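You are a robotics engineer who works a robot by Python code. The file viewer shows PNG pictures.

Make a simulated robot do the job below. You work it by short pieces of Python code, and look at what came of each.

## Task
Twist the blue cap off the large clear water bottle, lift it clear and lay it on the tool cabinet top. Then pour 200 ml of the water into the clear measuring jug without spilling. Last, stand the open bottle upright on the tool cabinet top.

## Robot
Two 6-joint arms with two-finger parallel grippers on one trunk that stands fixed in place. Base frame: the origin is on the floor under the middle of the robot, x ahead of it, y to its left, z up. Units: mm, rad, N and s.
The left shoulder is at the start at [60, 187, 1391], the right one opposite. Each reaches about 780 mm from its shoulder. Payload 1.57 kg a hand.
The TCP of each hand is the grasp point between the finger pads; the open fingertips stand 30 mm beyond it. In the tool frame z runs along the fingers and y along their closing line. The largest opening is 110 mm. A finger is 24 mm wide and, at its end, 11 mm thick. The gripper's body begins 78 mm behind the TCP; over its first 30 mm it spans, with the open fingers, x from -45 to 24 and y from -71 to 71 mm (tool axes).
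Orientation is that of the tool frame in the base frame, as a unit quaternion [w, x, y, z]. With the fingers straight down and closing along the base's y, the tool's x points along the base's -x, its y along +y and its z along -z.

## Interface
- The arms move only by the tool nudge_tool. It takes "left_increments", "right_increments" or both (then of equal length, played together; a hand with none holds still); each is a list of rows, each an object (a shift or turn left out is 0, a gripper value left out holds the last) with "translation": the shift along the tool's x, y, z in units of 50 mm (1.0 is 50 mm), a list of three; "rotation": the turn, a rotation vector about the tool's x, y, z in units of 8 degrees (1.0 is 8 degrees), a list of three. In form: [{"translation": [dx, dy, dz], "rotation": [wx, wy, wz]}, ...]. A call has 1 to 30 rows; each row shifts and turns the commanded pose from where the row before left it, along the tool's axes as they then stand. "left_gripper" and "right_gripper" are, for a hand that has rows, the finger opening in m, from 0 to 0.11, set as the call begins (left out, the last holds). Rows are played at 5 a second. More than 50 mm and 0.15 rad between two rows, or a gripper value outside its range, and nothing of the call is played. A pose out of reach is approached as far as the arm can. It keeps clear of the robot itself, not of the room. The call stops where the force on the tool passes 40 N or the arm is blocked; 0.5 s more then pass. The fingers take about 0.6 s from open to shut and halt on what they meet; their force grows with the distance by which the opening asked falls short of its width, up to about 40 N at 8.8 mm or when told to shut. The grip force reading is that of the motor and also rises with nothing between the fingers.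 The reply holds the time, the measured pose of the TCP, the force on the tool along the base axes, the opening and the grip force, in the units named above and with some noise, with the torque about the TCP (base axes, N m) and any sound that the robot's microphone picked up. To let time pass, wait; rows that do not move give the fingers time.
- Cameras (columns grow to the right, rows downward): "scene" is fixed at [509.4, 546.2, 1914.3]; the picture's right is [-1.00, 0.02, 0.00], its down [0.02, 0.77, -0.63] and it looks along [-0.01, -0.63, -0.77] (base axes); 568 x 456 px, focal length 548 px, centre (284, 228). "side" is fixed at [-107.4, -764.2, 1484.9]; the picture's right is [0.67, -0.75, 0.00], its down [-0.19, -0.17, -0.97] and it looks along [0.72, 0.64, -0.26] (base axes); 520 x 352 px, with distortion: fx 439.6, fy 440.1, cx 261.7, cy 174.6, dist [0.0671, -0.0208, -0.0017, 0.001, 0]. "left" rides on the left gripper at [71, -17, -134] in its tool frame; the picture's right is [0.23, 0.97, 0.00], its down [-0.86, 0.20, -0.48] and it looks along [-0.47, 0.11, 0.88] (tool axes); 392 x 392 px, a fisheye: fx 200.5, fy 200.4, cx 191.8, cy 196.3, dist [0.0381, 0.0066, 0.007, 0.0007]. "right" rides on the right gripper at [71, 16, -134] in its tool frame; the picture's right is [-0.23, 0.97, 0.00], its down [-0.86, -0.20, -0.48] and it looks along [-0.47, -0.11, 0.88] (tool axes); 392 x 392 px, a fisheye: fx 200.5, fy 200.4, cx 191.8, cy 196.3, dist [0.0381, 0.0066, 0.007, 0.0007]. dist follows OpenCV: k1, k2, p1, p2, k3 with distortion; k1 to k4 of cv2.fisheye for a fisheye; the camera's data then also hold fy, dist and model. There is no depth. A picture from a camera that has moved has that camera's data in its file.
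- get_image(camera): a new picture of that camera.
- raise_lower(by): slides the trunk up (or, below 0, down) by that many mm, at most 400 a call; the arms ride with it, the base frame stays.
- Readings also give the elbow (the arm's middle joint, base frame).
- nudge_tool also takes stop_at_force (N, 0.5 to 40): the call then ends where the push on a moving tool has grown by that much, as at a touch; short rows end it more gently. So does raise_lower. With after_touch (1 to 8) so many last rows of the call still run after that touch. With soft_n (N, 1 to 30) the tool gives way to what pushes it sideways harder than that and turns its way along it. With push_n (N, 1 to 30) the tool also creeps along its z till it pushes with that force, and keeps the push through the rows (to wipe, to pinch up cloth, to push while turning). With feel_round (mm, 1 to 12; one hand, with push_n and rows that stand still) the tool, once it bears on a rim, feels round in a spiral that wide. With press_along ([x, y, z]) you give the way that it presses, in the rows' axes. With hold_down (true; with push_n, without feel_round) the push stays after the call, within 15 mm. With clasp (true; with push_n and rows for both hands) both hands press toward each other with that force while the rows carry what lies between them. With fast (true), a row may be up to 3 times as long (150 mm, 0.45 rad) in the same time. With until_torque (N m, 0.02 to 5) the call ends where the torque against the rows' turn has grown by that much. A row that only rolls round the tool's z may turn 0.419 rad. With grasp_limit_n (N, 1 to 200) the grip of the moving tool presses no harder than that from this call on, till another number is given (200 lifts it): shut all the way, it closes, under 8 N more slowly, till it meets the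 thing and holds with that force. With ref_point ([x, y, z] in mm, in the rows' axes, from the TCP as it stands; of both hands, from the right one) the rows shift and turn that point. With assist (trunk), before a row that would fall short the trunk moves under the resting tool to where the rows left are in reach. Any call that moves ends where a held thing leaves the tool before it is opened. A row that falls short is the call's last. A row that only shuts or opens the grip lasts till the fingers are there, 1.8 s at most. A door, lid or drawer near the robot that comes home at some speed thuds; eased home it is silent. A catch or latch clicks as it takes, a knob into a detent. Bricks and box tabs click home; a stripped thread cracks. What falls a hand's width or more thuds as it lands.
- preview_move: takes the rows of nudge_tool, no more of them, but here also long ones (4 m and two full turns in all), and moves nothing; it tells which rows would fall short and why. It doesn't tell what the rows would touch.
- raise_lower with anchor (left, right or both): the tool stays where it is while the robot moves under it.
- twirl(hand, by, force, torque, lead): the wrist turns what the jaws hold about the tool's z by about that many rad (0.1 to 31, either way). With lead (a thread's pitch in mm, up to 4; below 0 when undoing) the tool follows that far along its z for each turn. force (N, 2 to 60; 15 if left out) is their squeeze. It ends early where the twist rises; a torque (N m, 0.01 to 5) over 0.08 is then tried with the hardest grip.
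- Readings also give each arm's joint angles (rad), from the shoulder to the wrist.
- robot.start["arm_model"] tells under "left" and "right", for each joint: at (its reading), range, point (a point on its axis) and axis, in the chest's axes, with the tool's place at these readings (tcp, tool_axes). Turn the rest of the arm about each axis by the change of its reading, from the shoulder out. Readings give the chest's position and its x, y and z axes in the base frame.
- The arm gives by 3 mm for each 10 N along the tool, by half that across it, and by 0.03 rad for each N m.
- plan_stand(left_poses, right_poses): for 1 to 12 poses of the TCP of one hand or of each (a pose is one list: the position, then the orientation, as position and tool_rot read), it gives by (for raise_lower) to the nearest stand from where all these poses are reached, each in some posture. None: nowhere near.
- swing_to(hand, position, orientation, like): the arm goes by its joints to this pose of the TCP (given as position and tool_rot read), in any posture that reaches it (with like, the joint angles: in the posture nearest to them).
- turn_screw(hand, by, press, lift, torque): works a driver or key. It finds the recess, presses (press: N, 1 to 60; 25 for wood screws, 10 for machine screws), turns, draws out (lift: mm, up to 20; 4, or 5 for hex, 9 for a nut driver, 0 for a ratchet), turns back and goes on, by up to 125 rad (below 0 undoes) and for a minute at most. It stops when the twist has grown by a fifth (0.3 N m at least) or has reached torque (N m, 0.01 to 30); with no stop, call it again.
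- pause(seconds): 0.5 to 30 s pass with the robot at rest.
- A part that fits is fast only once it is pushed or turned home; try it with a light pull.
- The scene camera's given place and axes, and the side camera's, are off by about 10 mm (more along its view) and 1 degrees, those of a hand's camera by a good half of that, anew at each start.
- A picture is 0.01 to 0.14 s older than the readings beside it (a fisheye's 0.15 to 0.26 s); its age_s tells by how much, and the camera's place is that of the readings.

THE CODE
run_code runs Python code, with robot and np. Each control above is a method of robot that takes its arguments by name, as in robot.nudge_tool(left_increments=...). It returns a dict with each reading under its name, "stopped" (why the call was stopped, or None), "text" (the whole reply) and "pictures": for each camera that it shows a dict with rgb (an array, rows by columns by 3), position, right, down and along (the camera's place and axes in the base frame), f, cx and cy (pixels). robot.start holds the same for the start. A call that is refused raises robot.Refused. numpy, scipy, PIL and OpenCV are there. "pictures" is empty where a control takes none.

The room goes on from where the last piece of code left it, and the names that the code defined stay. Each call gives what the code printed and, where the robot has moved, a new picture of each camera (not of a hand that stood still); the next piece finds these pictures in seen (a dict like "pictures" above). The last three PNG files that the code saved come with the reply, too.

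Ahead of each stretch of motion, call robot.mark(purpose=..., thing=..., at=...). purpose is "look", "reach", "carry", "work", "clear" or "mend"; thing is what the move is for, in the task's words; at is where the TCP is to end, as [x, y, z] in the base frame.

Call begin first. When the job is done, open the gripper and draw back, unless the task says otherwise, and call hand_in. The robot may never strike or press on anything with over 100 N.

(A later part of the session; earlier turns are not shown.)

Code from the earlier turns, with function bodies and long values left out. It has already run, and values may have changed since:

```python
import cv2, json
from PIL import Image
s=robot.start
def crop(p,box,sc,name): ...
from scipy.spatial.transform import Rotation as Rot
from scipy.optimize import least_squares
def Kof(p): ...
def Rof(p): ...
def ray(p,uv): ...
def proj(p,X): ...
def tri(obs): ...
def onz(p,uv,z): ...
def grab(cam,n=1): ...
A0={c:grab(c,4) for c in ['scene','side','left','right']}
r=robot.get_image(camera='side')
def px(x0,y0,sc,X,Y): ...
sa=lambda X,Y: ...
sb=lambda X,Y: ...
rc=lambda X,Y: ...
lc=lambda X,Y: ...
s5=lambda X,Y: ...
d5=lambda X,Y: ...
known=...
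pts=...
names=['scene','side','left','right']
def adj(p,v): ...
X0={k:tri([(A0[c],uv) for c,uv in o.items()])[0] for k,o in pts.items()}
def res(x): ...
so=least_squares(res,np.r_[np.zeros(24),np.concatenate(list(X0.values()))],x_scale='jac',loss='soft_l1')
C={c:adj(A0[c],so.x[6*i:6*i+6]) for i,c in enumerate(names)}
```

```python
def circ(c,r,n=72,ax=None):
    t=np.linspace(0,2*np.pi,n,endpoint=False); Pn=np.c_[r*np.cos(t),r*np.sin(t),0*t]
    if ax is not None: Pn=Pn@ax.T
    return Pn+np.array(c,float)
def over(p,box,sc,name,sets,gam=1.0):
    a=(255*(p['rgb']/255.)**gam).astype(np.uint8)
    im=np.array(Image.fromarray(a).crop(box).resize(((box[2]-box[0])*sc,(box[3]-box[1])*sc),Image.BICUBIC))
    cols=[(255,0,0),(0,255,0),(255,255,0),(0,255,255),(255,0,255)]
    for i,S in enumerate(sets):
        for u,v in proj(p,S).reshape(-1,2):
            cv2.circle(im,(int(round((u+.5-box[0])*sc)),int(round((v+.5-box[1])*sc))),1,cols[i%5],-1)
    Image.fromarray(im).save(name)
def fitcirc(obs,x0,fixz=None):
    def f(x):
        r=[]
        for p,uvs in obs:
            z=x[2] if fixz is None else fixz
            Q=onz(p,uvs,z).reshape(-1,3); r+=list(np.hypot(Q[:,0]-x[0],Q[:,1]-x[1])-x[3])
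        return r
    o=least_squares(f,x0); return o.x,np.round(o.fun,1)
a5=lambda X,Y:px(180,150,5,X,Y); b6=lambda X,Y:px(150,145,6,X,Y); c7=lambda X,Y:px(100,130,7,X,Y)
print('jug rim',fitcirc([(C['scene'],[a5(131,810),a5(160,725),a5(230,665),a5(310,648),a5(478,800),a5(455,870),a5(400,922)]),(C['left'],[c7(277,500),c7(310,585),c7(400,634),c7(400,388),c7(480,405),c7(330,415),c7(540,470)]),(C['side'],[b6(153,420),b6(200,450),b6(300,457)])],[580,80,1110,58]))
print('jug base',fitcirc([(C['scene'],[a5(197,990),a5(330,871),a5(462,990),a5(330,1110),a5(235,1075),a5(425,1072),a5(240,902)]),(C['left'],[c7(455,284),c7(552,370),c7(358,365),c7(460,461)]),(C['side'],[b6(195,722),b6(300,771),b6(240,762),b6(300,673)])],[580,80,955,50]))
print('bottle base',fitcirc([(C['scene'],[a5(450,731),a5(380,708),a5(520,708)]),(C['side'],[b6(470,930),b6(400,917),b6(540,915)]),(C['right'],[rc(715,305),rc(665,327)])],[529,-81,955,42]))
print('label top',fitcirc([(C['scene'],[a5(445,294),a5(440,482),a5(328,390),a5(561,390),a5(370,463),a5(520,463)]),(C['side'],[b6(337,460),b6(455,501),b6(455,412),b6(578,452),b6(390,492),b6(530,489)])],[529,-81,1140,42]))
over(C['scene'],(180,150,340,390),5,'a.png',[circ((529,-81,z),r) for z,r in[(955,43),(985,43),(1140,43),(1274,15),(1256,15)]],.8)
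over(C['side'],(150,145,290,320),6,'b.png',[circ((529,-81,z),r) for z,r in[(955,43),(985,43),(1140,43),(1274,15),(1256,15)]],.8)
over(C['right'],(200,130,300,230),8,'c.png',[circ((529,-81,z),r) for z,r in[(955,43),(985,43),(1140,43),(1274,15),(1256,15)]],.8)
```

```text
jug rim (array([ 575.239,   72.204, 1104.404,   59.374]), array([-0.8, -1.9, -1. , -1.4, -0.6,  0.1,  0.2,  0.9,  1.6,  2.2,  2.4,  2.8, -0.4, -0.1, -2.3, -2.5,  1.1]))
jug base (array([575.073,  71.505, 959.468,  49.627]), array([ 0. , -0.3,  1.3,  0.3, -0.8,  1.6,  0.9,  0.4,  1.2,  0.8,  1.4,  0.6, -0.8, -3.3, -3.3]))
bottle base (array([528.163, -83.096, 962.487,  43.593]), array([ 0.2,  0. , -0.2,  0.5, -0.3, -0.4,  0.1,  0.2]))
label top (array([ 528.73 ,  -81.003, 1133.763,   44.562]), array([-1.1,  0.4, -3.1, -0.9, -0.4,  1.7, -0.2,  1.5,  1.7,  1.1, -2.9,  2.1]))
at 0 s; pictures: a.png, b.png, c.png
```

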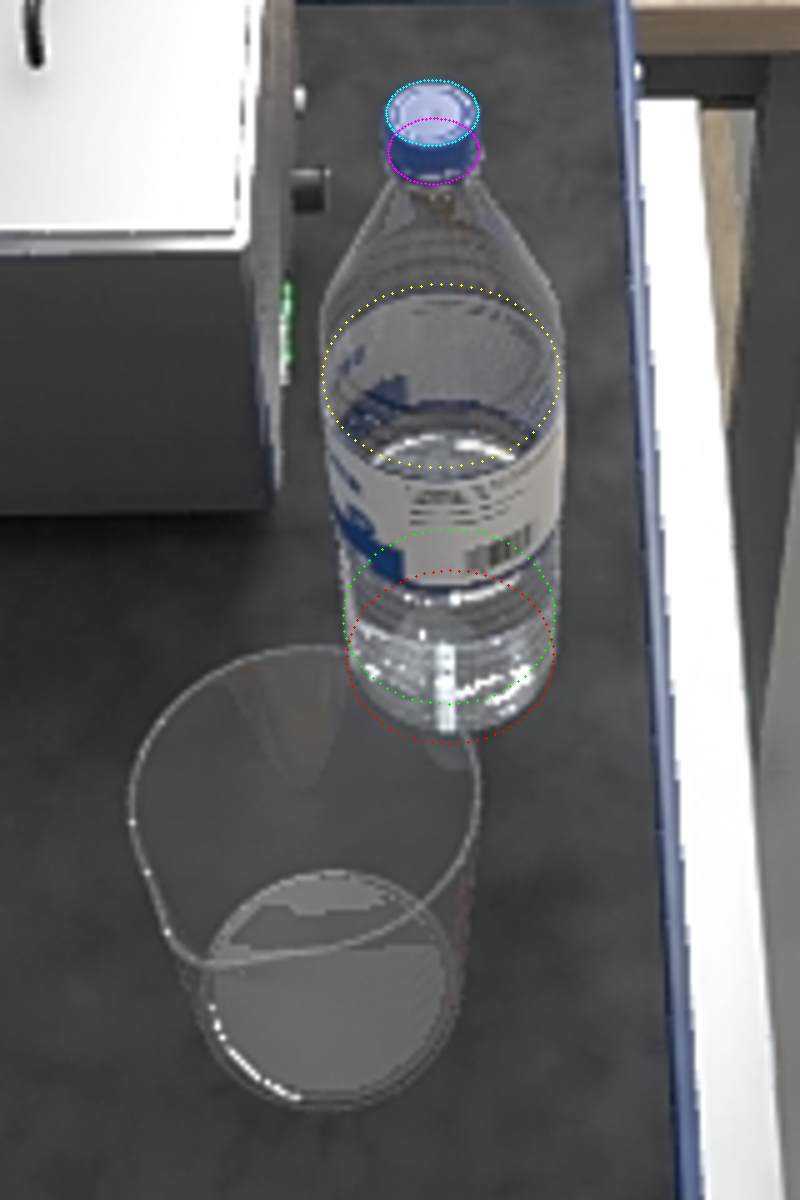

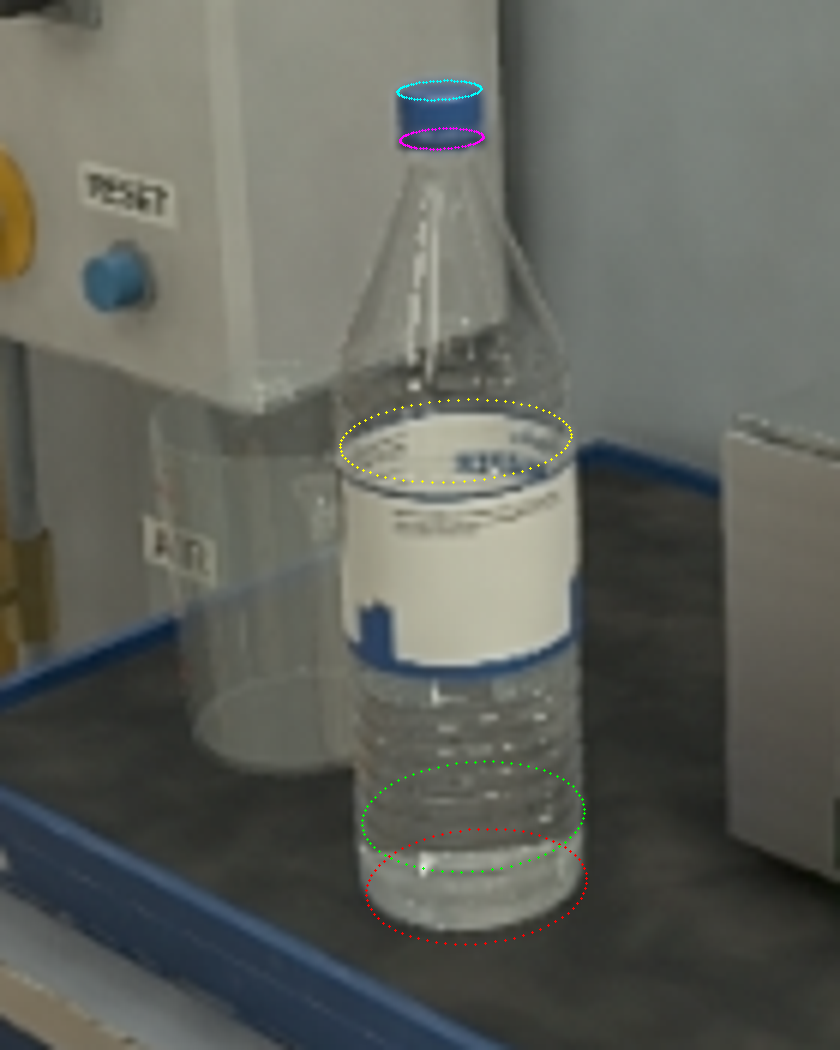

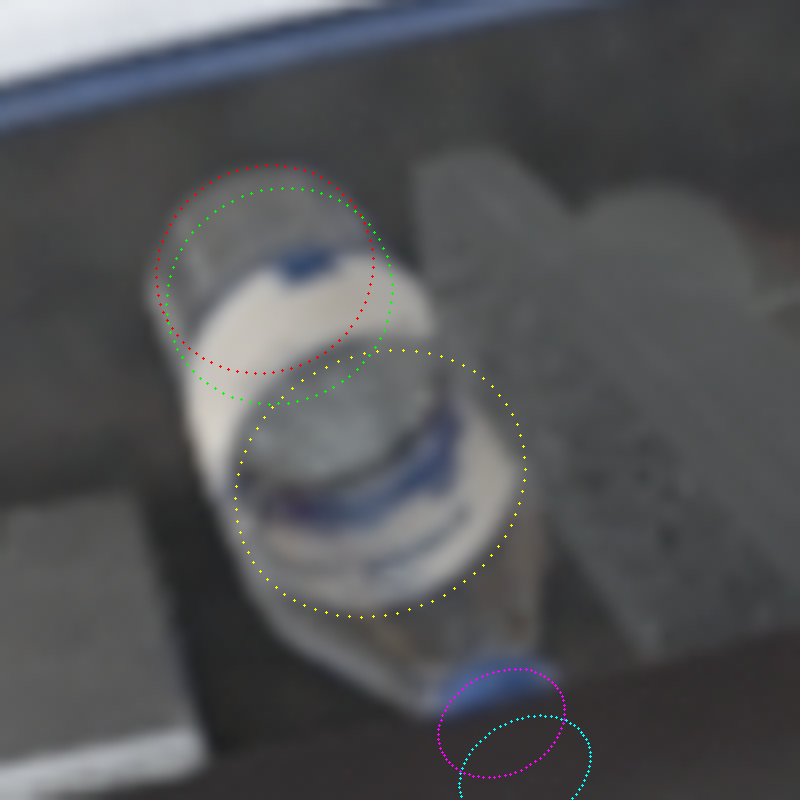

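```python
AM=s['arm_model']; IDX=[0,1,3,4,5,6]
def fk(h,q,chest=np.array([0,0.2,1390.2]),full=False):
    m=AM[h]; R=np.eye(3); t=np.zeros(3); P_=[]
    for i in range(7):
        p=np.array(m['point'][i]); P_.append(R@p+t+chest)
        a=np.array(m['axis'][i])
        if np.linalg.norm(a)<.5: continue
        Ri=Rot.from_rotvec(a/np.linalg.norm(a)*(q[i]-m['at'][i])).as_matrix()
        t=t+R@(p-Ri@p); R=R@Ri
    X=R@np.array(m['tcp'])+t+chest; Rt=R@np.array(m['tool_axes']).T
    return (X,Rt,np.array(P_)) if full else (X,Rt)
def ik(h,X,R,q0,chest=np.array([0,0.2,1390.2])):
    rg=np.array(AM[h]['range'])[IDX]
    def f(v):
        q=np.zeros(7);q[IDX]=v;x,r=fk(h,q,chest); return np.r_[x-X,300*Rot.from_matrix(r@R.T).as_rotvec()]
    o=least_squares(f,np.clip(np.array(q0)[IDX],rg[:,0]+1e-4,rg[:,1]-1e-4),bounds=(rg[:,0],rg[:,1]))
    q=np.zeros(7);q[IDX]=o.x; return q,np.linalg.norm(o.fun)
def q2R(q): return Rot.from_quat([q[1],q[2],q[3],q[0]]).as_matrix()
def R2q(R): x=Rot.from_matrix(R).as_quat(); return [x[3],x[0],x[1],x[2]]
def Rside(yaw,tilt=0):
    y=np.radians(yaw); z=np.array([np.cos(y),np.sin(y),0]); x=np.array([0,0,1.]); R=np.c_[x,np.cross(z,x),z]
    return R@Rot.from_rotvec([0,0,-np.radians(tilt)]).as_matrix()
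def Rdown(yaw): return Rot.from_euler('z',yaw,degrees=True).as_matrix()@np.diag([-1.,1,-1])
B=np.array([528.5,-81.5])
for yaw in(-20,-12,-5):
  for X,t in[((*B,1130),0),((455,-66,1190),0),((540,-84,1140),85)]:
    q,e=ik('left',np.array(X),Rside(yaw,t),[-.7,1.5,0,1.5,-2.5,1.4,0]); q2,e2=ik('left',np.array(X),Rside(yaw,t),[-.7,1.5,0,1.5,2.5,1.4,0])
    if e2<e:q,e=q2,e2
    print(yaw,X,t,q,round(e,1),fk('left',q,full=True)[2][[3,5]].round(0).tolist())
print(Rside(-12,85)[:,0])
for X in[(*B,1288),(*B,1340),(500,-330,988)]:
    q,e=ik('right',np.array(X),Rdown(0),s['right_joint angles']); print(q,e,fk('right',q,full=True)[2][[3,5]].round(0).tolist())
# handle
for z in(1080,1090,1100): print(z,onz(C['left'],[c7(240,365),c7(312,428)],z).round(0).tolist(), onz(C['scene'],[a5(425,610)],z).round(0))
print(tri([(C['left'],c7(303,272)),(C['scene'],a5(450,765))]))
over(C['scene'],(235,255,305,325),12,'a.png',[],.7)
over(C['side'],(170,195,255,305),9,'b.png',[],.8)
```

```text
-20 (np.float64(528.5), np.float64(-81.5), 1130) 0 [-0.658  1.481  0.     1.727 -2.832  1.633  0.02 ] 0.0 [[287.0, 12.0, 1383.0], [300.0, 2.0, 1130.0]]
-20 (455, -66, 1190) 0 [-0.795  1.283  0.     2.167 -2.676  1.848  0.137] 0.0 [[258.0, -15.0, 1440.0], [227.0, 17.0, 1190.0]]
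-20 (540, -84, 1140) 85 [-0.642  1.45   0.     1.716 -2.849  1.594  1.491] 0.0 [[290.0, 15.0, 1392.0], [312.0, -1.0, 1140.0]]
-12 (np.float64(528.5), np.float64(-81.5), 1130) 0 [-0.757  1.486  0.     1.666 -2.594  1.579  0.005] 0.0 [[268.0, -10.0, 1382.0], [291.0, -31.0, 1130.0]]
-12 (455, -66, 1190) 0 [-0.91   1.274  0.     2.101 -2.427  1.748  0.152] 0.0 [[233.0, -36.0, 1442.0], [217.0, -15.0, 1190.0]]
-12 (540, -84, 1140) 85 [-0.738  1.456  0.     1.656 -2.612  1.545  1.469] 0.0 [[272.0, -6.0, 1390.0], [302.0, -33.0, 1140.0]]
-5 (np.float64(528.5), np.float64(-81.5), 1130) 0 [-0.83   1.496  0.     1.584 -2.398  1.525 -0.042] 0.0 [[253.0, -24.0, 1379.0], [286.0, -60.0, 1130.0]]
-5 (455, -66, 1190) 0 [-0.987  1.27   0.     2.02  -2.236  1.662  0.117] 0.0 [[215.0, -48.0, 1444.0], [213.0, -45.0, 1190.0]]
-5 (540, -84, 1140) 85 [-0.81   1.468  0.     1.574 -2.416  1.496  1.418] 0.0 [[258.0, -21.0, 1387.0], [298.0, -63.0, 1140.0]]
[0.207 0.974 0.087]
[-0.221  0.808  0.     1.025  0.     1.308  0.221] 2.710645175936961e-13 [[283.0, -137.0, 1564.0], [529.0, -82.0, 1531.0]]
[-0.221  0.799  0.     0.837  0.     1.506  0.221] 6.564435333568459e-13 [[282.0, -137.0, 1566.0], [529.0, -82.0, 1583.0]]
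[ 0.314  1.377  0.     1.126 -0.     0.638 -0.314] 6.145132597725148e-12 [[332.0, -276.0, 1413.0], [500.0, -330.0, 1231.0]]
1080 [[532.0, -15.0, 1080.0], [555.0, 20.0, 1080.0]] [ 536.  -18. 1080.]
1090 [[527.0, -13.0, 1090.0], [550.0, 21.0, 1090.0]] [ 535.  -11. 1090.]
1100 [[522.0, -11.0, 1100.0], [544.0, 23.0, 1100.0]] [ 535.   -4. 1100.]
(array([527.442, -10.819, 981.084]), [array([-0.3,  0.3]), array([0.5, 0.6])])
at 0 s; pictures: a.png, b.png
```

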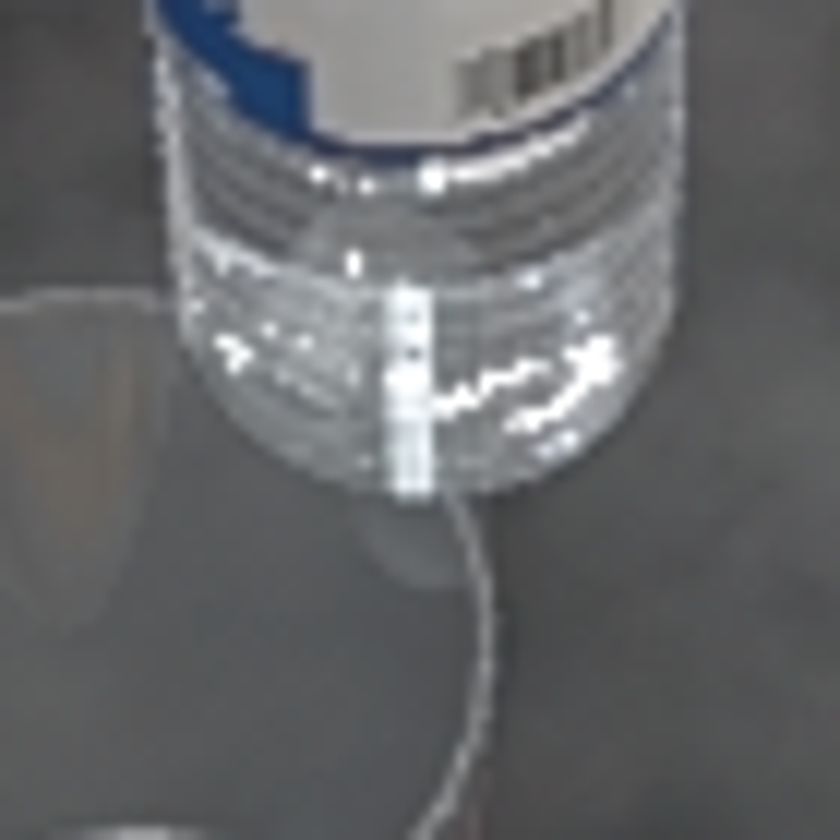

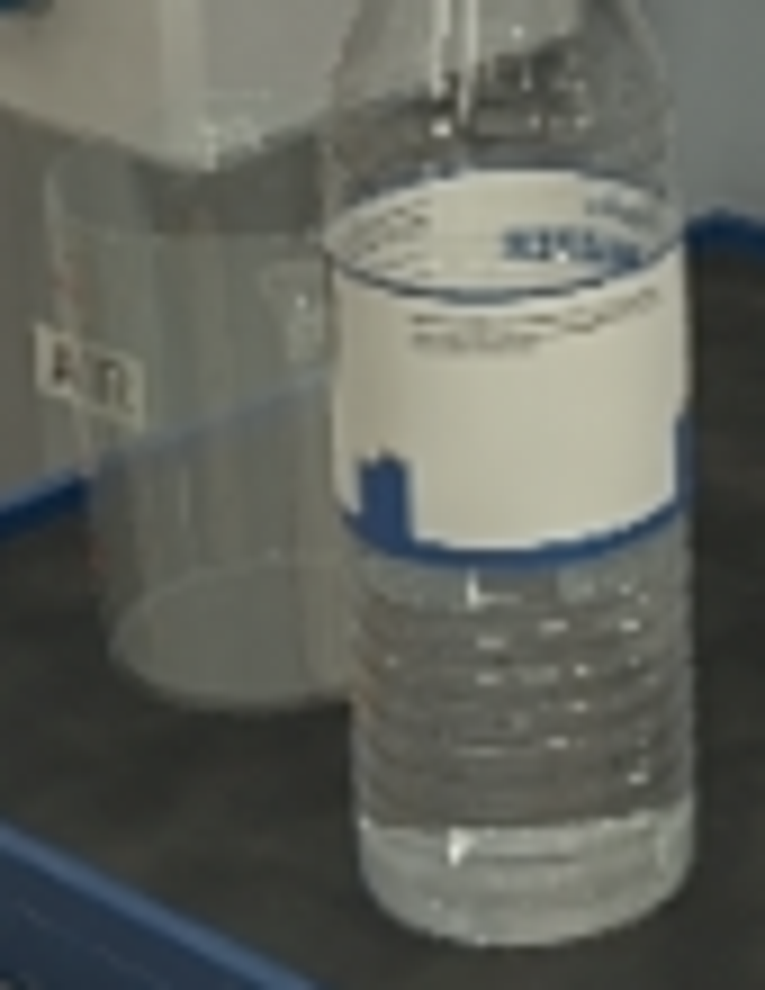

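```python
from scipy.spatial.transform import Slerp
from scipy.spatial.distance import cdist
def rows_of(p0,poses):
    X,R=p0; out=[]
    for X2,R2 in poses:
        out.append({'translation':[float(v) for v in R.T@(np.array(X2)-X)/50],'rotation':[float(v) for v in np.degrees(Rot.from_matrix(R.T@R2).as_rotvec())/8]}); X,R=np.array(X2,float),R2
    return out
def pose(r,h): return np.array(r[h+'_position'],float),q2R(r[h+'_tool_rot'])
def bez(Pn,t):
    Pn=[np.array(p,float) for p in Pn]
    while len(Pn)>1: Pn=[a*(1-t)+b*t for a,b in zip(Pn,Pn[1:])]
    return Pn[0]
def ease(n,k=3):
    w=np.minimum(np.minimum(np.arange(1,n+1),np.arange(n,0,-1))/(k+0.),1); return np.cumsum(w)/w.sum()
def spheres(h,q,w=110):
    X,R,J=fk(h,q,full=True); S=[]
    for a,b,r in[(J[1],J[3],55),(J[3],J[4],55),(J[4],J[5],48),(J[5],X-R[:,2]*135,45)]:
        for t in np.linspace(0,1,6): S.append([*(a+(b-a)*t),r])
    for sg in(-1,1):
        for z in(20,0,-25,-50,-70): S.append([*(X+R@[0,sg*(w/2+7),z]),13])
    for y in(-45,0,45): S.append([*(X+R@[-10,y,-105]),40])
    S.append([*(X+R@[75,0,-140]),30])
    return np.array(S)
def brad(z): return np.interp(z,[957,1168,1246,1274],[44,44,15,16])
BS=np.array([[*B,z,brad(z)] for z in np.arange(1000,1270,10)])
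def clr(a,b): return (cdist(a[:,:3],b[:,:3])-a[:,3:]-b[:,3][None]).min()
YAW=-12
Rg=Rside(YAW); Xg=np.array([*B,1130.]); Xpre=Xg-Rg[:,2]*72+[0,0,45]
qL0=np.array(s['left_joint angles']); qR0=np.array(s['right_joint angles'])
qpre,_=ik('left',Xpre,Rg,[-.9,1.3,0,2.1,-2.4,1.7,.1])
qv,e=ik('left',Xpre-Rg[:,2]*55+[0,0,130],Rg,qpre); print(qpre,qv,e)
ts=np.linspace(0,1,400); Q=[bez([qL0,qv,qpre],t) for t in ts]; F=[fk('left',q) for q in Q]
cost=np.r_[0,np.cumsum([max(np.linalg.norm(b[0]-a[0])/40,Rot.from_matrix(a[1].T@b[1]).magnitude()/.15) for a,b in zip(F,F[1:])])]
print(cost[-1])
N=30; tt=np.interp(ease(N,2)*cost[-1],cost,ts)
L0=pose(s,'left'); R0=pose(s,'right')
dX=L0[0]-F[0][0]
PL=[]
for t in tt:
    X,R=fk('left',bez([qL0,qv,qpre],t)); PL.append((X+dX*(1-t),Rot.from_matrix(R).as_matrix()))
XRpre=np.array([*B,1335.])
PR=[(bez([R0[0],[B[0],B[1]-25,1410],XRpre],t),Rdown(0)) for t in ease(N,6)]
qr=qR0
for t,l,r_ in zip(tt,PL,PR):
    ql=bez([qL0,qv,qpre],t); qr,_=ik('right',*r_,qr); a=spheres('left',ql); b=spheres('right',qr,60)
    print(l[0].round(0),l[1][:,2].round(2),fk('left',ql,full=True)[2][5].round(0),'LR',round(clr(a,b)),'bottle',round(clr(a,BS)))
print(robot.preview_move(left_increments=rows_of(L0,PL),right_increments=rows_of(R0,PR))['text'])
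```

```text
[-0.902  1.327  0.     2.048 -2.435  1.749  0.151] [-1.062  0.833  0.     2.495 -2.28   1.692  0.141] 2.4097229128463245e-13
24.31342162723843
[ 324.  125. 1477.] [-0.03  0.06 -1.  ] [ 328.  111. 1719.] LR 135 bottle 291
[ 323.  140. 1460.] [-0.07  0.17 -0.98] [ 337.   99. 1700.] LR 130 bottle 289
[ 323.  154. 1447.] [-0.1   0.28 -0.96] [ 345.   86. 1679.] LR 129 bottle 292
[ 323.  168. 1437.] [-0.12  0.39 -0.91] [ 351.   74. 1659.] LR 131 bottle 299
[ 325.  180. 1429.] [-0.13  0.49 -0.86] [ 355.   62. 1639.] LR 127 bottle 294
[ 328.  192. 1424.] [-0.13  0.58 -0.8 ] [ 357.   50. 1619.] LR 114 bottle 286
[ 333.  202. 1420.] [-0.11  0.67 -0.73] [ 358.   39. 1598.] LR 95 bottle 279
[ 339.  210. 1419.] [-0.09  0.75 -0.66] [ 358.   28. 1578.] LR 80 bottle 274
[ 347.  216. 1418.] [-0.05  0.82 -0.58] [ 356.   18. 1558.] LR 68 bottle 268
[ 356.  220. 1419.] [ 0.    0.87 -0.49] [ 353.    8. 1539.] LR 62 bottle 264
[ 366.  221. 1420.] [ 0.06  0.91 -0.41] [ 349.   -0. 1519.] LR 59 bottle 259
[ 377.  219. 1421.] [ 0.13  0.94 -0.32] [ 344.   -8. 1500.] LR 55 bottle 248
[ 389.  215. 1422.] [ 0.2   0.95 -0.24] [ 339.  -16. 1481.] LR 57 bottle 236
[ 401.  208. 1422.] [ 0.28  0.95 -0.17] [ 332.  -22. 1463.] LR 64 bottle 225
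[ 414.  198. 1422.] [ 0.36  0.93 -0.09] [ 325.  -27. 1445.] LR 74 bottle 217
[ 426.  186. 1420.] [ 0.44  0.9  -0.03] [ 317.  -32. 1427.] LR 76 bottle 208
[ 437.  171. 1417.] [0.53 0.85 0.03] [ 308.  -36. 1409.] LR 68 bottle 196
[ 448.  153. 1411.] [0.61 0.79 0.08] [ 300.  -39. 1392.] LR 60 bottle 178
[ 458.  134. 1404.] [0.68 0.72 0.12] [ 290.  -41. 1375.] LR 53 bottle 160
[ 466.  113. 1395.] [0.76 0.64 0.15] [ 281.  -42. 1358.] LR 44 bottle 143
[ 472.   90. 1383.] [0.82 0.55 0.17] [ 272.  -42. 1342.] LR 37 bottle 127
[ 476.   67. 1368.] [0.88 0.45 0.18] [ 262.  -42. 1325.] LR 32 bottle 113
[ 478.   43. 1351.] [0.92 0.34 0.17] [ 253.  -41. 1309.] LR 24 bottle 103
[ 478.   18. 1330.] [0.96 0.23 0.16] [ 244.  -38. 1291.] LR -1 bottle 71
[ 475.   -5. 1307.] [0.98 0.12 0.14] [ 235.  -35. 1274.] LR 6 bottle 39
[ 470.  -27. 1281.] [0.99 0.02 0.1 ] [ 227.  -32. 1256.] LR 21 bottle 20
[ 464.  -45. 1254.] [ 1.   -0.07  0.07] [ 221.  -28. 1237.] LR 18 bottle 28
[ 458.  -59. 1224.] [ 0.99 -0.15  0.03] [ 217.  -23. 1216.] LR 20 bottle 33
[ 456.  -67. 1192.] [ 0.98 -0.2   0.01] [ 218.  -18. 1190.] LR 27 bottle 29
[ 458.  -67. 1175.] [ 0.98 -0.21  0.  ] [ 220.  -16. 1175.] LR 36 bottle 25
every row is in reach
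at 0 s; pictures: scene, side
```

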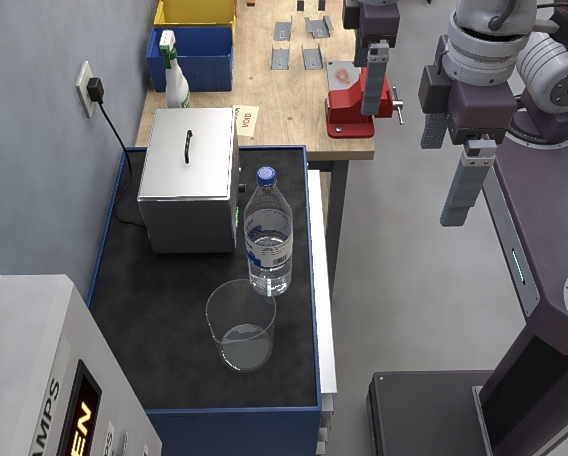

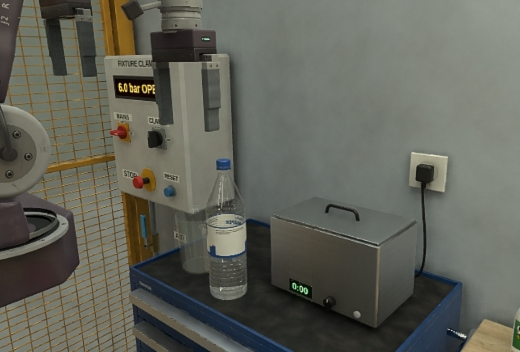

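```python
print('chest LED',tri([(C['scene'],(517.5,266)),(C['left'],(199,36))]))
from scipy.optimize import minimize
JUG=np.array([575.,72]); 
JS=np.array([[*JUG,z,62] for z in(1000,1050)]+[[*p,6] for p in circ((*JUG,1102),59,16)]+[[*(JUG+np.array([-.5,-.866])*r),1086,10] for r in(65,78,90)])
CH=np.array([[40,y,z,75] for y in np.arange(-180,181,45) for z in(1200,1250,1300)])
XRpre=np.array([B[0]-3,B[1]-45,1365.])
PR=[(bez([R0[0],[500,-185,1405],XRpre],t),Rdown(0)) for t in ease(N,6)]
QR=[];qr=qR0
for p in PR: qr,_=ik('right',*p,qr); QR.append(qr)
SR=[spheres('right',q,110) for q in QR]
def ctrl(v):
    a=np.zeros(7);b=np.zeros(7);a[IDX]=v[:6];b[IDX]=v[6:]; return [qL0,a,b,qpre]
def resid(v):
    cp=ctrl(v); r=[]; prev=None
    for i in range(0,16):
        t=i/15; q=bez(cp,t); a=spheres('left',q); X,R=fk('left',q)
        k=min(1,(1-t)*5)
        r+=[max(0,35+30*k-clr(a,SR[min(29,2*i)]))/3,max(0,24+30*k-clr(a,BS))/3,max(0,40-clr(a,JS))/3,max(0,45-clr(a[12:],CH))/3]
        if prev is not None: r+=list((X-prev[0])/40)+list(Rot.from_matrix(prev[1].T@R).as_rotvec()/.15)+list((q-prev[2])/.2)
        prev=(X,R,q)
    return np.array(r)
o=least_squares(resid,np.r_[(qL0/3+qv*2/3)[IDX],(qpre/3+qv*2/3)[IDX]],max_nfev=25,diff_step=1e-3)
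cp=ctrl(o.x); print(np.array(cp))
ts=np.linspace(0,1,300); F=[fk('left',bez(cp,t)) for t in ts]
cost=np.r_[0,np.cumsum([max(np.linalg.norm(b[0]-a[0])/40,Rot.from_matrix(a[1].T@b[1]).magnitude()/.15) for a,b in zip(F,F[1:])])]; print(cost[-1])
tt=np.interp(ease(N,3)*cost[-1],cost,ts)
PL=[]
for t in tt:
    X,R=fk('left',bez(cp,t)); PL.append((X+dX*(1-t),Rot.from_matrix(R).as_matrix()))
for t,l,b in zip(tt,PL,SR):
    ql=bez(cp,t); a=spheres('left',ql)
    print(l[0].round(0),l[1][:,2].round(2),ql.round(2),'LR',round(clr(a,b)),'bottle',round(clr(a,BS)),'jug',round(clr(a,JS)),'chest',round(clr(a[12:],CH)))
print(robot.preview_move(left_increments=rows_of(L0,PL),right_increments=rows_of(R0,PR))['text'])
qg,_=ik('left',Xg,Rg,qpre); qc,_=ik('right',np.array([*B,1288]),Rdown(0),qR0); print(clr(spheres('left',qg,88),spheres('right',qc,40)))
```

```text
chest LED (array([ 152.175,   87.479, 1240.233]), [array([1.2, 0.1]), array([-0.5,  0.8])])
[[-0.26  -0.031  0.     1.527  0.     1.648  0.262]
 [-1.168  0.381  0.     1.967 -1.273  0.644  0.643]
 [-0.65   1.183  0.     2.862 -2.283  2.845  1.277]
 [-0.902  1.327  0.     2.048 -2.435  1.749  0.151]]
23.746874888665637
[ 331.  118. 1479.] [ 0.01  0.04 -1.  ] [-0.29 -0.02  0.    1.54 -0.04  1.62  0.27] LR 132 bottle 285 jug 383 chest 240
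[ 342.  119. 1466.] [ 0.04  0.11 -0.99] [-0.34  0.01  0.    1.57 -0.12  1.56  0.3 ] LR 119 bottle 269 jug 363 chest 241
[ 356.  120. 1448.] [ 0.08  0.22 -0.97] [-0.41  0.05  0.    1.61 -0.23  1.5   0.34] LR 104 bottle 249 jug 335 chest 243
[ 367.  122. 1431.] [ 0.11  0.32 -0.94] [-0.48  0.09  0.    1.66 -0.35  1.45  0.37] LR 95 bottle 235 jug 311 chest 244
[ 375.  124. 1416.] [ 0.15  0.41 -0.9 ] [-0.53  0.14  0.    1.7  -0.45  1.41  0.41] LR 93 bottle 226 jug 290 chest 233
[ 382.  128. 1404.] [ 0.18  0.5  -0.85] [-0.58  0.18  0.    1.75 -0.56  1.39  0.45] LR 92 bottle 222 jug 273 chest 223
[ 387.  133. 1393.] [ 0.22  0.58 -0.78] [-0.62  0.22  0.    1.8  -0.66  1.38  0.48] LR 79 bottle 222 jug 259 chest 213
[ 392.  138. 1384.] [ 0.25  0.65 -0.71] [-0.66  0.27  0.    1.84 -0.75  1.38  0.51] LR 69 bottle 211 jug 249 chest 204
[ 396.  143. 1378.] [ 0.29  0.72 -0.63] [-0.69  0.31  0.    1.89 -0.85  1.39  0.55] LR 66 bottle 202 jug 241 chest 197
[ 400.  148. 1374.] [ 0.33  0.77 -0.55] [-0.72  0.36  0.    1.93 -0.94  1.4   0.58] LR 68 bottle 197 jug 236 chest 190
[ 404.  152. 1371.] [ 0.38  0.8  -0.46] [-0.74  0.4   0.    1.97 -1.03  1.42  0.61] LR 75 bottle 193 jug 234 chest 184
[ 408.  155. 1370.] [ 0.43  0.83 -0.37] [-0.76  0.45  0.    2.02 -1.12  1.45  0.64] LR 88 bottle 192 jug 234 chest 179
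[ 413.  157. 1371.] [ 0.48  0.84 -0.27] [-0.78  0.49  0.    2.06 -1.2   1.49  0.66] LR 99 bottle 192 jug 235 chest 167
[ 417.  157. 1372.] [ 0.53  0.83 -0.18] [-0.8   0.54  0.    2.1  -1.29  1.53  0.69] LR 92 bottle 192 jug 237 chest 150
[ 422.  155. 1373.] [ 0.58  0.81 -0.08] [-0.81  0.59  0.    2.14 -1.37  1.57  0.71] LR 86 bottle 192 jug 239 chest 134
[ 427.  150. 1375.] [0.64 0.77 0.  ] [-0.82  0.64  0.    2.18 -1.45  1.62  0.73] LR 82 bottle 188 jug 237 chest 120
[ 432.  143. 1375.] [0.69 0.72 0.08] [-0.82  0.69  0.    2.21 -1.54  1.67  0.75] LR 79 bottle 183 jug 231 chest 107
[ 437.  134. 1374.] [0.74 0.65 0.16] [-0.83  0.74  0.    2.25 -1.62  1.72  0.77] LR 78 bottle 175 jug 226 chest 96
[ 440.  122. 1371.] [0.79 0.57 0.21] [-0.83  0.79  0.    2.28 -1.71  1.78  0.78] LR 77 bottle 167 jug 220 chest 85
[ 443.  108. 1366.] [0.84 0.48 0.26] [-0.83  0.85  0.    2.32 -1.79  1.84  0.79] LR 75 bottle 161 jug 214 chest 75
[ 445.   93. 1357.] [0.88 0.37 0.29] [-0.83  0.91  0.    2.34 -1.88  1.9   0.79] LR 72 bottle 155 jug 207 chest 67
[ 445.   76. 1345.] [0.92 0.26 0.3 ] [-0.83  0.97  0.    2.37 -1.97  1.96  0.78] LR 67 bottle 149 jug 200 chest 60
[ 444.   57. 1328.] [0.94 0.15 0.3 ] [-0.82  1.04  0.    2.38 -2.07  2.01  0.75] LR 64 bottle 122 jug 191 chest 52
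[ 442.   38. 1306.] [0.96 0.04 0.27] [-0.82  1.11  0.    2.37 -2.17  2.05  0.7 ] LR 62 bottle 93 jug 175 chest 46
[ 441.   18. 1279.] [ 0.97 -0.05  0.23] [-0.83  1.18  0.    2.34 -2.26  2.06  0.62] LR 63 bottle 67 jug 151 chest 44
[ 443.   -1. 1251.] [ 0.98 -0.11  0.18] [-0.84  1.24  0.    2.29 -2.33  2.03  0.51] LR 62 bottle 50 jug 127 chest 43
[ 447.  -21. 1224.] [ 0.98 -0.15  0.12] [-0.85  1.28  0.    2.22 -2.38  1.96  0.4 ] LR 59 bottle 35 jug 104 chest 47
[ 453.  -42. 1198.] [ 0.98 -0.18  0.06] [-0.88  1.31  0.    2.14 -2.41  1.86  0.27] LR 56 bottle 24 jug 87 chest 52
[ 456.  -58. 1182.] [ 0.98 -0.2   0.02] [-0.89  1.32  0.    2.08 -2.43  1.79  0.19] LR 53 bottle 22 jug 78 chest 57
[ 458.  -67. 1175.] [ 0.98 -0.21  0.  ] [-0.9   1.33  0.    2.05 -2.44  1.75  0.15] LR 51 bottle 25 jug 74 chest 60
left hand would fall short: row 24 (row 24: joint 5 at its end (1 is at the shoulder); short by 9.0 mm and 0.052 rad; another posture of the arm reaches the last pose; with assist the robot looks for a place from which the rows are in reach)
89.83184527551686
at 0 s; pictures: scene, side
```

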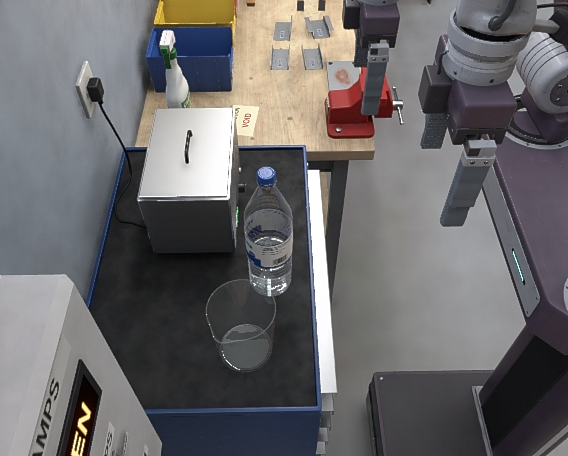

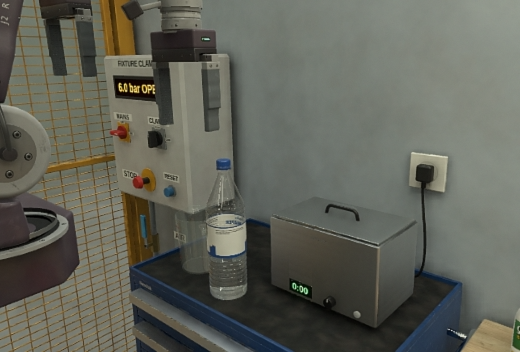

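```python
def boxclr(a,lo,hi): return (np.linalg.norm(np.maximum(0,np.maximum(np.array(lo)-a[:,:3],a[:,:3]-np.array(hi))),axis=1)-a[:,3]).min()
chc=lambda a: boxclr(a[12:],(-100,-250,1130),(155,250,1290))
Xpre=Xg-Rg[:,2]*58+[0,0,40]; Rpre=Rg@Rot.from_rotvec([0,-np.radians(18),0]).as_matrix(); print(Rpre[:,2])
qpre,e=ik('left',Xpre,Rpre,qg); print(qpre,e,chc(spheres('left',qpre)),clr(spheres('left',qpre),BS))
def resid(v):
    cp=ctrl(v); r=[]; prev=None
    for i in range(0,21):
        t=i/20; q=bez(cp,t); a=spheres('left',q); X,R=fk('left',q)
        k=min(1,(1-t)*6)
        r+=[max(0,35+20*k-clr(a,SR[min(29,int(1.5*i))]))/3,max(0,22+20*k-clr(a,BS))/2,max(0,40-clr(a,JS))/3,max(0,40-chc(a))/2,max(0,q[5]-1.9)*30]
        if prev is not None: r+=list((X-prev[0])/25)+list(Rot.from_matrix(prev[1].T@R).as_rotvec()/.15)+list((q-prev[2])/.2)
        prev=(X,R,q)
    return np.array(r)
o=least_squares(resid,o.x,max_nfev=30,diff_step=1e-3)
cp=ctrl(o.x); print(np.array(cp))
ts=np.linspace(0,1,300); F=[fk('left',bez(cp,t)) for t in ts]
cost=np.r_[0,np.cumsum([np.hypot(np.linalg.norm(b[0]-a[0])/45,Rot.from_matrix(a[1].T@b[1]).magnitude()/.15) for a,b in zip(F,F[1:])])]; print(cost[-1])
tt=np.interp(ease(N,3)*cost[-1],cost,ts)
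PL=[]
for t in tt:
    X,R=fk('left',bez(cp,t)); PL.append((X+dX*(1-t),Rot.from_matrix(R).as_matrix()))
for t,l,b in zip(tt,PL,SR):
    ql=bez(cp,t); a=spheres('left',ql)
    print(l[0].round(0),l[1][:,2].round(2),ql.round(2),'LR',round(clr(a,b)),'bottle',round(clr(a,BS)),'jug',round(clr(a,JS)),'chest',round(chc(a)))
print(robot.preview_move(left_increments=rows_of(L0,PL),right_increments=rows_of(R0,PR))['text'])
```

```text
[ 0.93  -0.198 -0.309]
[-0.843  1.071  0.     2.15  -2.522  1.32   0.049] 3.8598638951749234e-13 42.71072713409245 16.33445572189312
[[-0.26  -0.031  0.     1.527  0.     1.648  0.262]
 [-1.487  0.216  0.     2.316 -0.943  0.318  0.648]
 [-0.35  -0.067  0.     3.294 -3.61   1.27   0.925]
 [-0.843  1.071  0.     2.15  -2.522  1.32   0.049]]
26.048209545736995
[ 329.  114. 1479.] [ 0.01  0.02 -1.  ] [-0.29 -0.02  0.    1.55 -0.03  1.61  0.27] LR 130 bottle 285 jug 385 chest 226
[ 337.  106. 1465.] [ 0.05  0.07 -1.  ] [-0.36 -0.01  0.    1.59 -0.08  1.54  0.29] LR 114 bottle 268 jug 368 chest 219
[ 347.   98. 1446.] [ 0.1   0.14 -0.98] [-0.44  0.01  0.    1.66 -0.17  1.45  0.33] LR 95 bottle 247 jug 344 chest 210
[ 355.   92. 1429.] [ 0.16  0.21 -0.96] [-0.52  0.02  0.    1.73 -0.27  1.36  0.36] LR 83 bottle 229 jug 323 chest 203
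[ 363.   89. 1415.] [ 0.23  0.27 -0.94] [-0.59  0.03  0.    1.8  -0.37  1.28  0.39] LR 80 bottle 216 jug 304 chest 200
[ 370.   86. 1404.] [ 0.31  0.32 -0.9 ] [-0.65  0.05  0.    1.86 -0.48  1.21  0.42] LR 84 bottle 206 jug 287 chest 198
[ 378.   85. 1394.] [ 0.38  0.35 -0.86] [-0.7   0.06  0.    1.93 -0.6   1.16  0.44] LR 92 bottle 199 jug 273 chest 198
[ 385.   85. 1387.] [ 0.45  0.38 -0.81] [-0.74  0.07  0.    2.   -0.71  1.1   0.47] LR 92 bottle 194 jug 260 chest 191
[ 392.   84. 1382.] [ 0.52  0.4  -0.76] [-0.77  0.08  0.    2.06 -0.83  1.06  0.49] LR 95 bottle 191 jug 250 chest 180
[ 398.   84. 1378.] [ 0.59  0.4  -0.7 ] [-0.8   0.09  0.    2.12 -0.96  1.03  0.52] LR 97 bottle 188 jug 240 chest 169
[ 404.   83. 1375.] [ 0.65  0.39 -0.65] [-0.82  0.1   0.    2.19 -1.08  1.    0.54] LR 94 bottle 187 jug 232 chest 160
[ 410.   81. 1372.] [ 0.71  0.37 -0.6 ] [-0.84  0.1   0.    2.25 -1.21  0.97  0.56] LR 95 bottle 186 jug 225 chest 153
[ 415.   79. 1369.] [ 0.76  0.35 -0.55] [-0.85  0.11  0.    2.31 -1.34  0.96  0.58] LR 96 bottle 185 jug 220 chest 146
[ 419.   76. 1367.] [ 0.8   0.31 -0.51] [-0.85  0.12  0.    2.36 -1.48  0.95  0.59] LR 99 bottle 184 jug 215 chest 141
[ 422.   72. 1364.] [ 0.84  0.27 -0.47] [-0.85  0.14  0.    2.42 -1.61  0.94  0.61] LR 104 bottle 183 jug 210 chest 137
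[ 425.   68. 1361.] [ 0.87  0.22 -0.44] [-0.85  0.15  0.    2.47 -1.75  0.95  0.62] LR 110 bottle 179 jug 206 chest 133
[ 427.   62. 1357.] [ 0.9   0.16 -0.41] [-0.84  0.17  0.    2.52 -1.88  0.95  0.63] LR 117 bottle 166 jug 202 chest 126
[ 427.   55. 1352.] [ 0.92  0.1  -0.39] [-0.83  0.19  0.    2.56 -2.02  0.97  0.63] LR 101 bottle 153 jug 197 chest 115
[ 427.   47. 1345.] [ 0.93  0.03 -0.37] [-0.81  0.21  0.    2.6  -2.16  0.99  0.63] LR 85 bottle 139 jug 192 chest 105
[ 426.   38. 1338.] [ 0.93 -0.04 -0.36] [-0.79  0.24  0.    2.64 -2.29  1.01  0.62] LR 72 bottle 125 jug 187 chest 95
[ 425.   27. 1329.] [ 0.93 -0.11 -0.36] [-0.77  0.28  0.    2.66 -2.42  1.04  0.61] LR 60 bottle 112 jug 180 chest 86
[ 424.   15. 1319.] [ 0.92 -0.17 -0.36] [-0.75  0.33  0.    2.67 -2.55  1.08  0.58] LR 54 bottle 99 jug 172 chest 77
[ 424.    1. 1307.] [ 0.9  -0.24 -0.36] [-0.73  0.39  0.    2.67 -2.65  1.13  0.55] LR 56 bottle 88 jug 163 chest 67
[ 428.  -14. 1291.] [ 0.89 -0.29 -0.36] [-0.71  0.48  0.    2.64 -2.74  1.18  0.49] LR 63 bottle 76 jug 151 chest 57
[ 436.  -29. 1272.] [ 0.88 -0.32 -0.35] [-0.71  0.59  0.    2.57 -2.78  1.23  0.41] LR 76 bottle 63 jug 135 chest 48
[ 448.  -43. 1250.] [ 0.88 -0.32 -0.34] [-0.73  0.71  0.    2.48 -2.76  1.27  0.33] LR 90 bottle 53 jug 118 chest 41
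[ 459.  -54. 1225.] [ 0.9  -0.29 -0.33] [-0.76  0.83  0.    2.38 -2.71  1.29  0.23] LR 76 bottle 37 jug 98 chest 39
[ 468.  -63. 1198.] [ 0.91 -0.25 -0.32] [-0.8   0.95  0.    2.27 -2.63  1.31  0.14] LR 62 bottle 23 jug 79 chest 43
[ 471.  -68. 1180.] [ 0.92 -0.22 -0.31] [-0.83  1.03  0.    2.19 -2.56  1.32  0.08] LR 53 bottle 17 jug 67 chest 43
[ 472.  -69. 1170.] [ 0.93 -0.2  -0.31] [-0.84  1.07  0.    2.15 -2.52  1.32  0.05] LR 49 bottle 16 jug 60 chest 43
left hand would fall short: row 19, 20, 21, 22 (row 19: joint 3 at its end (1 is at the shoulder); short by 9.0 mm and 0.122 rad; another posture of the arm reaches the last pose; with assist the robot looks for a place from which the rows are in reach)
at 0 s; pictures: scene, side
```

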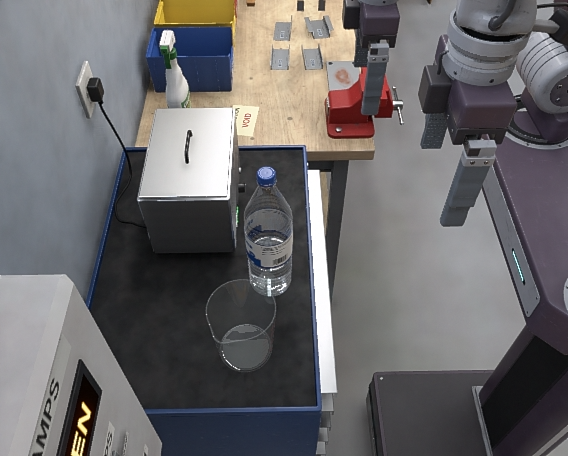

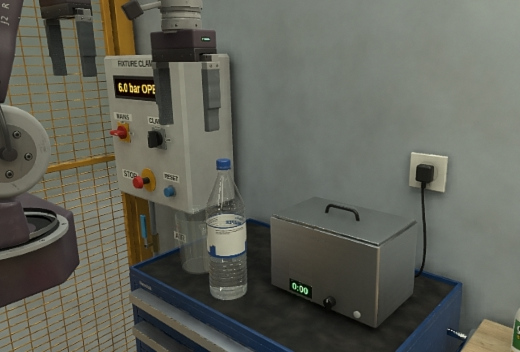

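```python
RG=np.array(AM['left']['range'])[IDX]
def resid(v):
    cp=ctrl(v); r=[]; prev=None
    for i in range(0,21):
        t=i/20; q=bez(cp,t); a=spheres('left',q); X,R=fk('left',q)
        k=min(1,(1-t)*5)
        r+=[max(0,35+20*k-clr(a,SR[min(29,int(1.5*i))]))/3,max(0,16+24*k-clr(a,BS))/2,max(0,40-clr(a,JS))/3,max(0,40-chc(a))/2]
        r+=list(40*np.maximum(0,np.maximum(q[IDX]-RG[:,1]+.15,RG[:,0]+.15-q[IDX])))
        if prev is not None: r+=list((X-prev[0])/25)+list(Rot.from_matrix(prev[1].T@R).as_rotvec()/.15)+list((q-prev[2])/.15)
        prev=(X,R,q)
    return np.array(r)
o=least_squares(resid,o.x,max_nfev=40,diff_step=1e-3)
cp=ctrl(o.x); print(np.array(cp))
ts=np.linspace(0,1,300); F=[fk('left',bez(cp,t)) for t in ts]
cost=np.r_[0,np.cumsum([np.hypot(np.linalg.norm(b[0]-a[0])/45,Rot.from_matrix(a[1].T@b[1]).magnitude()/.15) for a,b in zip(F,F[1:])])]; print(cost[-1])
tt=np.interp(ease(N,3)*cost[-1],cost,ts)
PL=[]
for t in tt:
    X,R=fk('left',bez(cp,t)); PL.append((X+dX*(1-t),Rot.from_matrix(R).as_matrix()))
for t,l,b in zip(tt,PL,SR):
    ql=bez(cp,t); a=spheres('left',ql)
    print(l[0].round(0),l[1][:,2].round(2),ql.round(2),'LR',round(clr(a,b)),'bottle',round(clr(a,BS)),'jug',round(clr(a,JS)),'chest',round(chc(a)))
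print(robot.preview_move(left_increments=rows_of(L0,PL),right_increments=rows_of(R0,PR))['text'])
```

```text
[[-0.26  -0.031  0.     1.527  0.     1.648  0.262]
 [-1.184  0.201  0.     2.211 -0.549  0.769  0.167]
 [-0.841  0.139  0.     2.711 -2.555  0.455  0.434]
 [-0.843  1.071  0.     2.15  -2.522  1.32   0.049]]
24.818748240682588
[ 327.  114. 1479.] [ 0.    0.02 -1.  ] [-0.29 -0.02  0.    1.55 -0.02  1.62  0.26] LR 131 bottle 287 jug 387 chest 224
[ 330.  106. 1465.] [ 0.01  0.05 -1.  ] [-0.34 -0.01  0.    1.59 -0.05  1.57  0.25] LR 116 bottle 274 jug 373 chest 214
[ 335.   97. 1445.] [ 0.04  0.11 -0.99] [-0.42  0.01  0.    1.65 -0.12  1.49  0.25] LR 99 bottle 258 jug 353 chest 199
[ 340.   91. 1427.] [ 0.08  0.17 -0.98] [-0.49  0.03  0.    1.71 -0.19  1.42  0.24] LR 90 bottle 245 jug 335 chest 186
[ 345.   87. 1411.] [ 0.12  0.22 -0.97] [-0.55  0.04  0.    1.77 -0.26  1.35  0.24] LR 87 bottle 234 jug 318 chest 177
[ 351.   84. 1397.] [ 0.17  0.27 -0.95] [-0.6   0.06  0.    1.83 -0.35  1.28  0.24] LR 91 bottle 226 jug 302 chest 171
[ 357.   82. 1386.] [ 0.23  0.32 -0.92] [-0.65  0.08  0.    1.88 -0.43  1.22  0.24] LR 95 bottle 220 jug 288 chest 169
[ 363.   80. 1376.] [ 0.3   0.35 -0.89] [-0.7   0.09  0.    1.93 -0.52  1.17  0.24] LR 93 bottle 214 jug 275 chest 168
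[ 370.   78. 1368.] [ 0.36  0.37 -0.86] [-0.73  0.11  0.    1.98 -0.61  1.11  0.24] LR 91 bottle 209 jug 262 chest 167
[ 377.   75. 1361.] [ 0.43  0.38 -0.82] [-0.77  0.12  0.    2.03 -0.71  1.06  0.24] LR 91 bottle 204 jug 251 chest 161
[ 385.   71. 1355.] [ 0.49  0.38 -0.78] [-0.8   0.14  0.    2.08 -0.81  1.02  0.25] LR 91 bottle 199 jug 241 chest 152
[ 391.   66. 1350.] [ 0.55  0.37 -0.75] [-0.82  0.15  0.    2.12 -0.91  0.98  0.25] LR 85 bottle 194 jug 231 chest 144
[ 397.   60. 1344.] [ 0.6   0.36 -0.71] [-0.84  0.17  0.    2.16 -1.01  0.94  0.25] LR 82 bottle 180 jug 222 chest 138
[ 403.   54. 1339.] [ 0.65  0.33 -0.68] [-0.86  0.19  0.    2.2  -1.12  0.91  0.26] LR 80 bottle 165 jug 214 chest 132
[ 408.   46. 1334.] [ 0.69  0.3  -0.65] [-0.88  0.21  0.    2.23 -1.23  0.88  0.26] LR 77 bottle 149 jug 206 chest 128
[ 412.   39. 1328.] [ 0.73  0.26 -0.63] [-0.89  0.23  0.    2.27 -1.34  0.85  0.26] LR 76 bottle 133 jug 198 chest 124
[ 415.   31. 1322.] [ 0.76  0.23 -0.61] [-0.9   0.25  0.    2.3  -1.45  0.83  0.26] LR 77 bottle 117 jug 190 chest 121
[ 418.   22. 1315.] [ 0.79  0.18 -0.59] [-0.9   0.28  0.    2.32 -1.56  0.82  0.26] LR 75 bottle 101 jug 182 chest 120
[ 420.   14. 1307.] [ 0.81  0.14 -0.57] [-0.9   0.31  0.    2.35 -1.67  0.81  0.26] LR 63 bottle 86 jug 175 chest 119
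[ 423.    6. 1298.] [ 0.82  0.1  -0.56] [-0.9   0.34  0.    2.37 -1.78  0.81  0.26] LR 54 bottle 72 jug 166 chest 112
[ 425.   -3. 1289.] [ 0.83  0.06 -0.55] [-0.9   0.38  0.    2.38 -1.9   0.81  0.26] LR 52 bottle 59 jug 158 chest 101
[ 427.  -12. 1278.] [ 0.84  0.02 -0.54] [-0.9   0.42  0.    2.39 -2.01  0.83  0.25] LR 56 bottle 49 jug 149 chest 89
[ 430.  -21. 1267.] [ 0.85 -0.03 -0.53] [-0.89  0.48  0.    2.39 -2.12  0.85  0.24] LR 66 bottle 43 jug 138 chest 78
[ 434.  -31. 1254.] [ 0.85 -0.07 -0.52] [-0.88  0.54  0.    2.39 -2.22  0.88  0.23] LR 76 bottle 41 jug 126 chest 67
[ 439.  -41. 1240.] [ 0.86 -0.11 -0.5 ] [-0.87  0.62  0.    2.37 -2.32  0.94  0.21] LR 66 bottle 40 jug 114 chest 55
[ 446.  -51. 1224.] [ 0.87 -0.14 -0.47] [-0.86  0.71  0.    2.34 -2.41  1.    0.18] LR 58 bottle 35 jug 102 chest 45
[ 455.  -60. 1207.] [ 0.88 -0.17 -0.43] [-0.85  0.82  0.    2.29 -2.47  1.09  0.15] LR 54 bottle 29 jug 88 chest 39
[ 464.  -67. 1188.] [ 0.9  -0.19 -0.38] [-0.84  0.94  0.    2.23 -2.51  1.2   0.1 ] LR 52 bottle 22 jug 74 chest 41
[ 469.  -69. 1176.] [ 0.92 -0.2  -0.33] [-0.84  1.03  0.    2.18 -2.52  1.28  0.07] LR 50 bottle 18 jug 64 chest 42
[ 472.  -69. 1170.] [ 0.93 -0.2  -0.31] [-0.84  1.07  0.    2.15 -2.52  1.32  0.05] LR 49 bottle 16 jug 60 chest 43
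every row is in reach
at 0 s; pictures: scene, side
```

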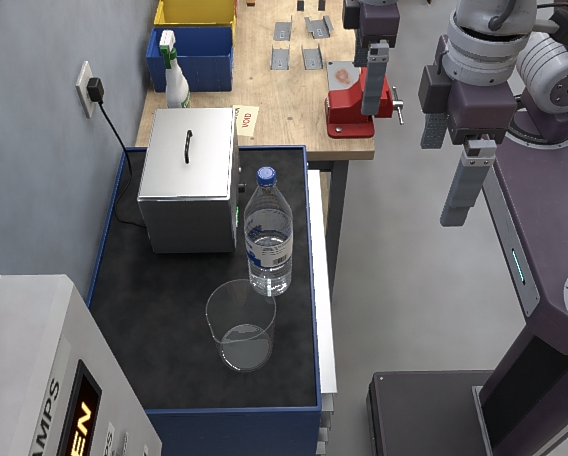

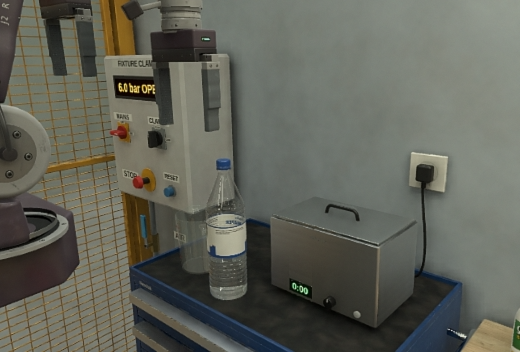

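```python
A0={c:grab(c,10) for c in ['scene','side','left','right']}
XRpre=np.array([B[0],B[1],1340.])
PR=[(bez([R0[0],[500,-175,1410],[B[0],B[1]-15,1395],XRpre],t),Rdown(0)) for t in ease(N,6)]
qr=qR0; cl=[]
for t,p in zip(tt,PR):
    qr,_=ik('right',*p,qr); cl.append(round(clr(spheres('left',bez(cp,t)),spheres('right',qr,60))))
print(cl)
assert min(cl)>=35
pv=robot.preview_move(left_increments=rows_of(L0,PL),right_increments=rows_of(R0,PR))['text']; print(pv)
assert pv.startswith('every row')
robot.mark(purpose='reach',thing='large clear water bottle',at=[float(v) for v in Xg])
r=robot.nudge_tool(left_increments=rows_of(L0,PL),right_increments=rows_of(R0,PR),right_gripper=0.06)
print(r['text']); print(PL[-1][0],R2q(PL[-1][1]))
```

```text
[131, 117, 100, 91, 90, 96, 91, 84, 79, 76, 73, 66, 61, 58, 58, 57, 57, 58, 54, 47, 48, 55, 63, 59, 47, 37, 33, 32, 30, 29]
Traceback (most recent call last):
  File "code11", line 9, in <module>
    assert min(cl)>=35
           ^^^^^^^^^^^
AssertionError
at 0 s; pictures: none, as the robot has not moved
```

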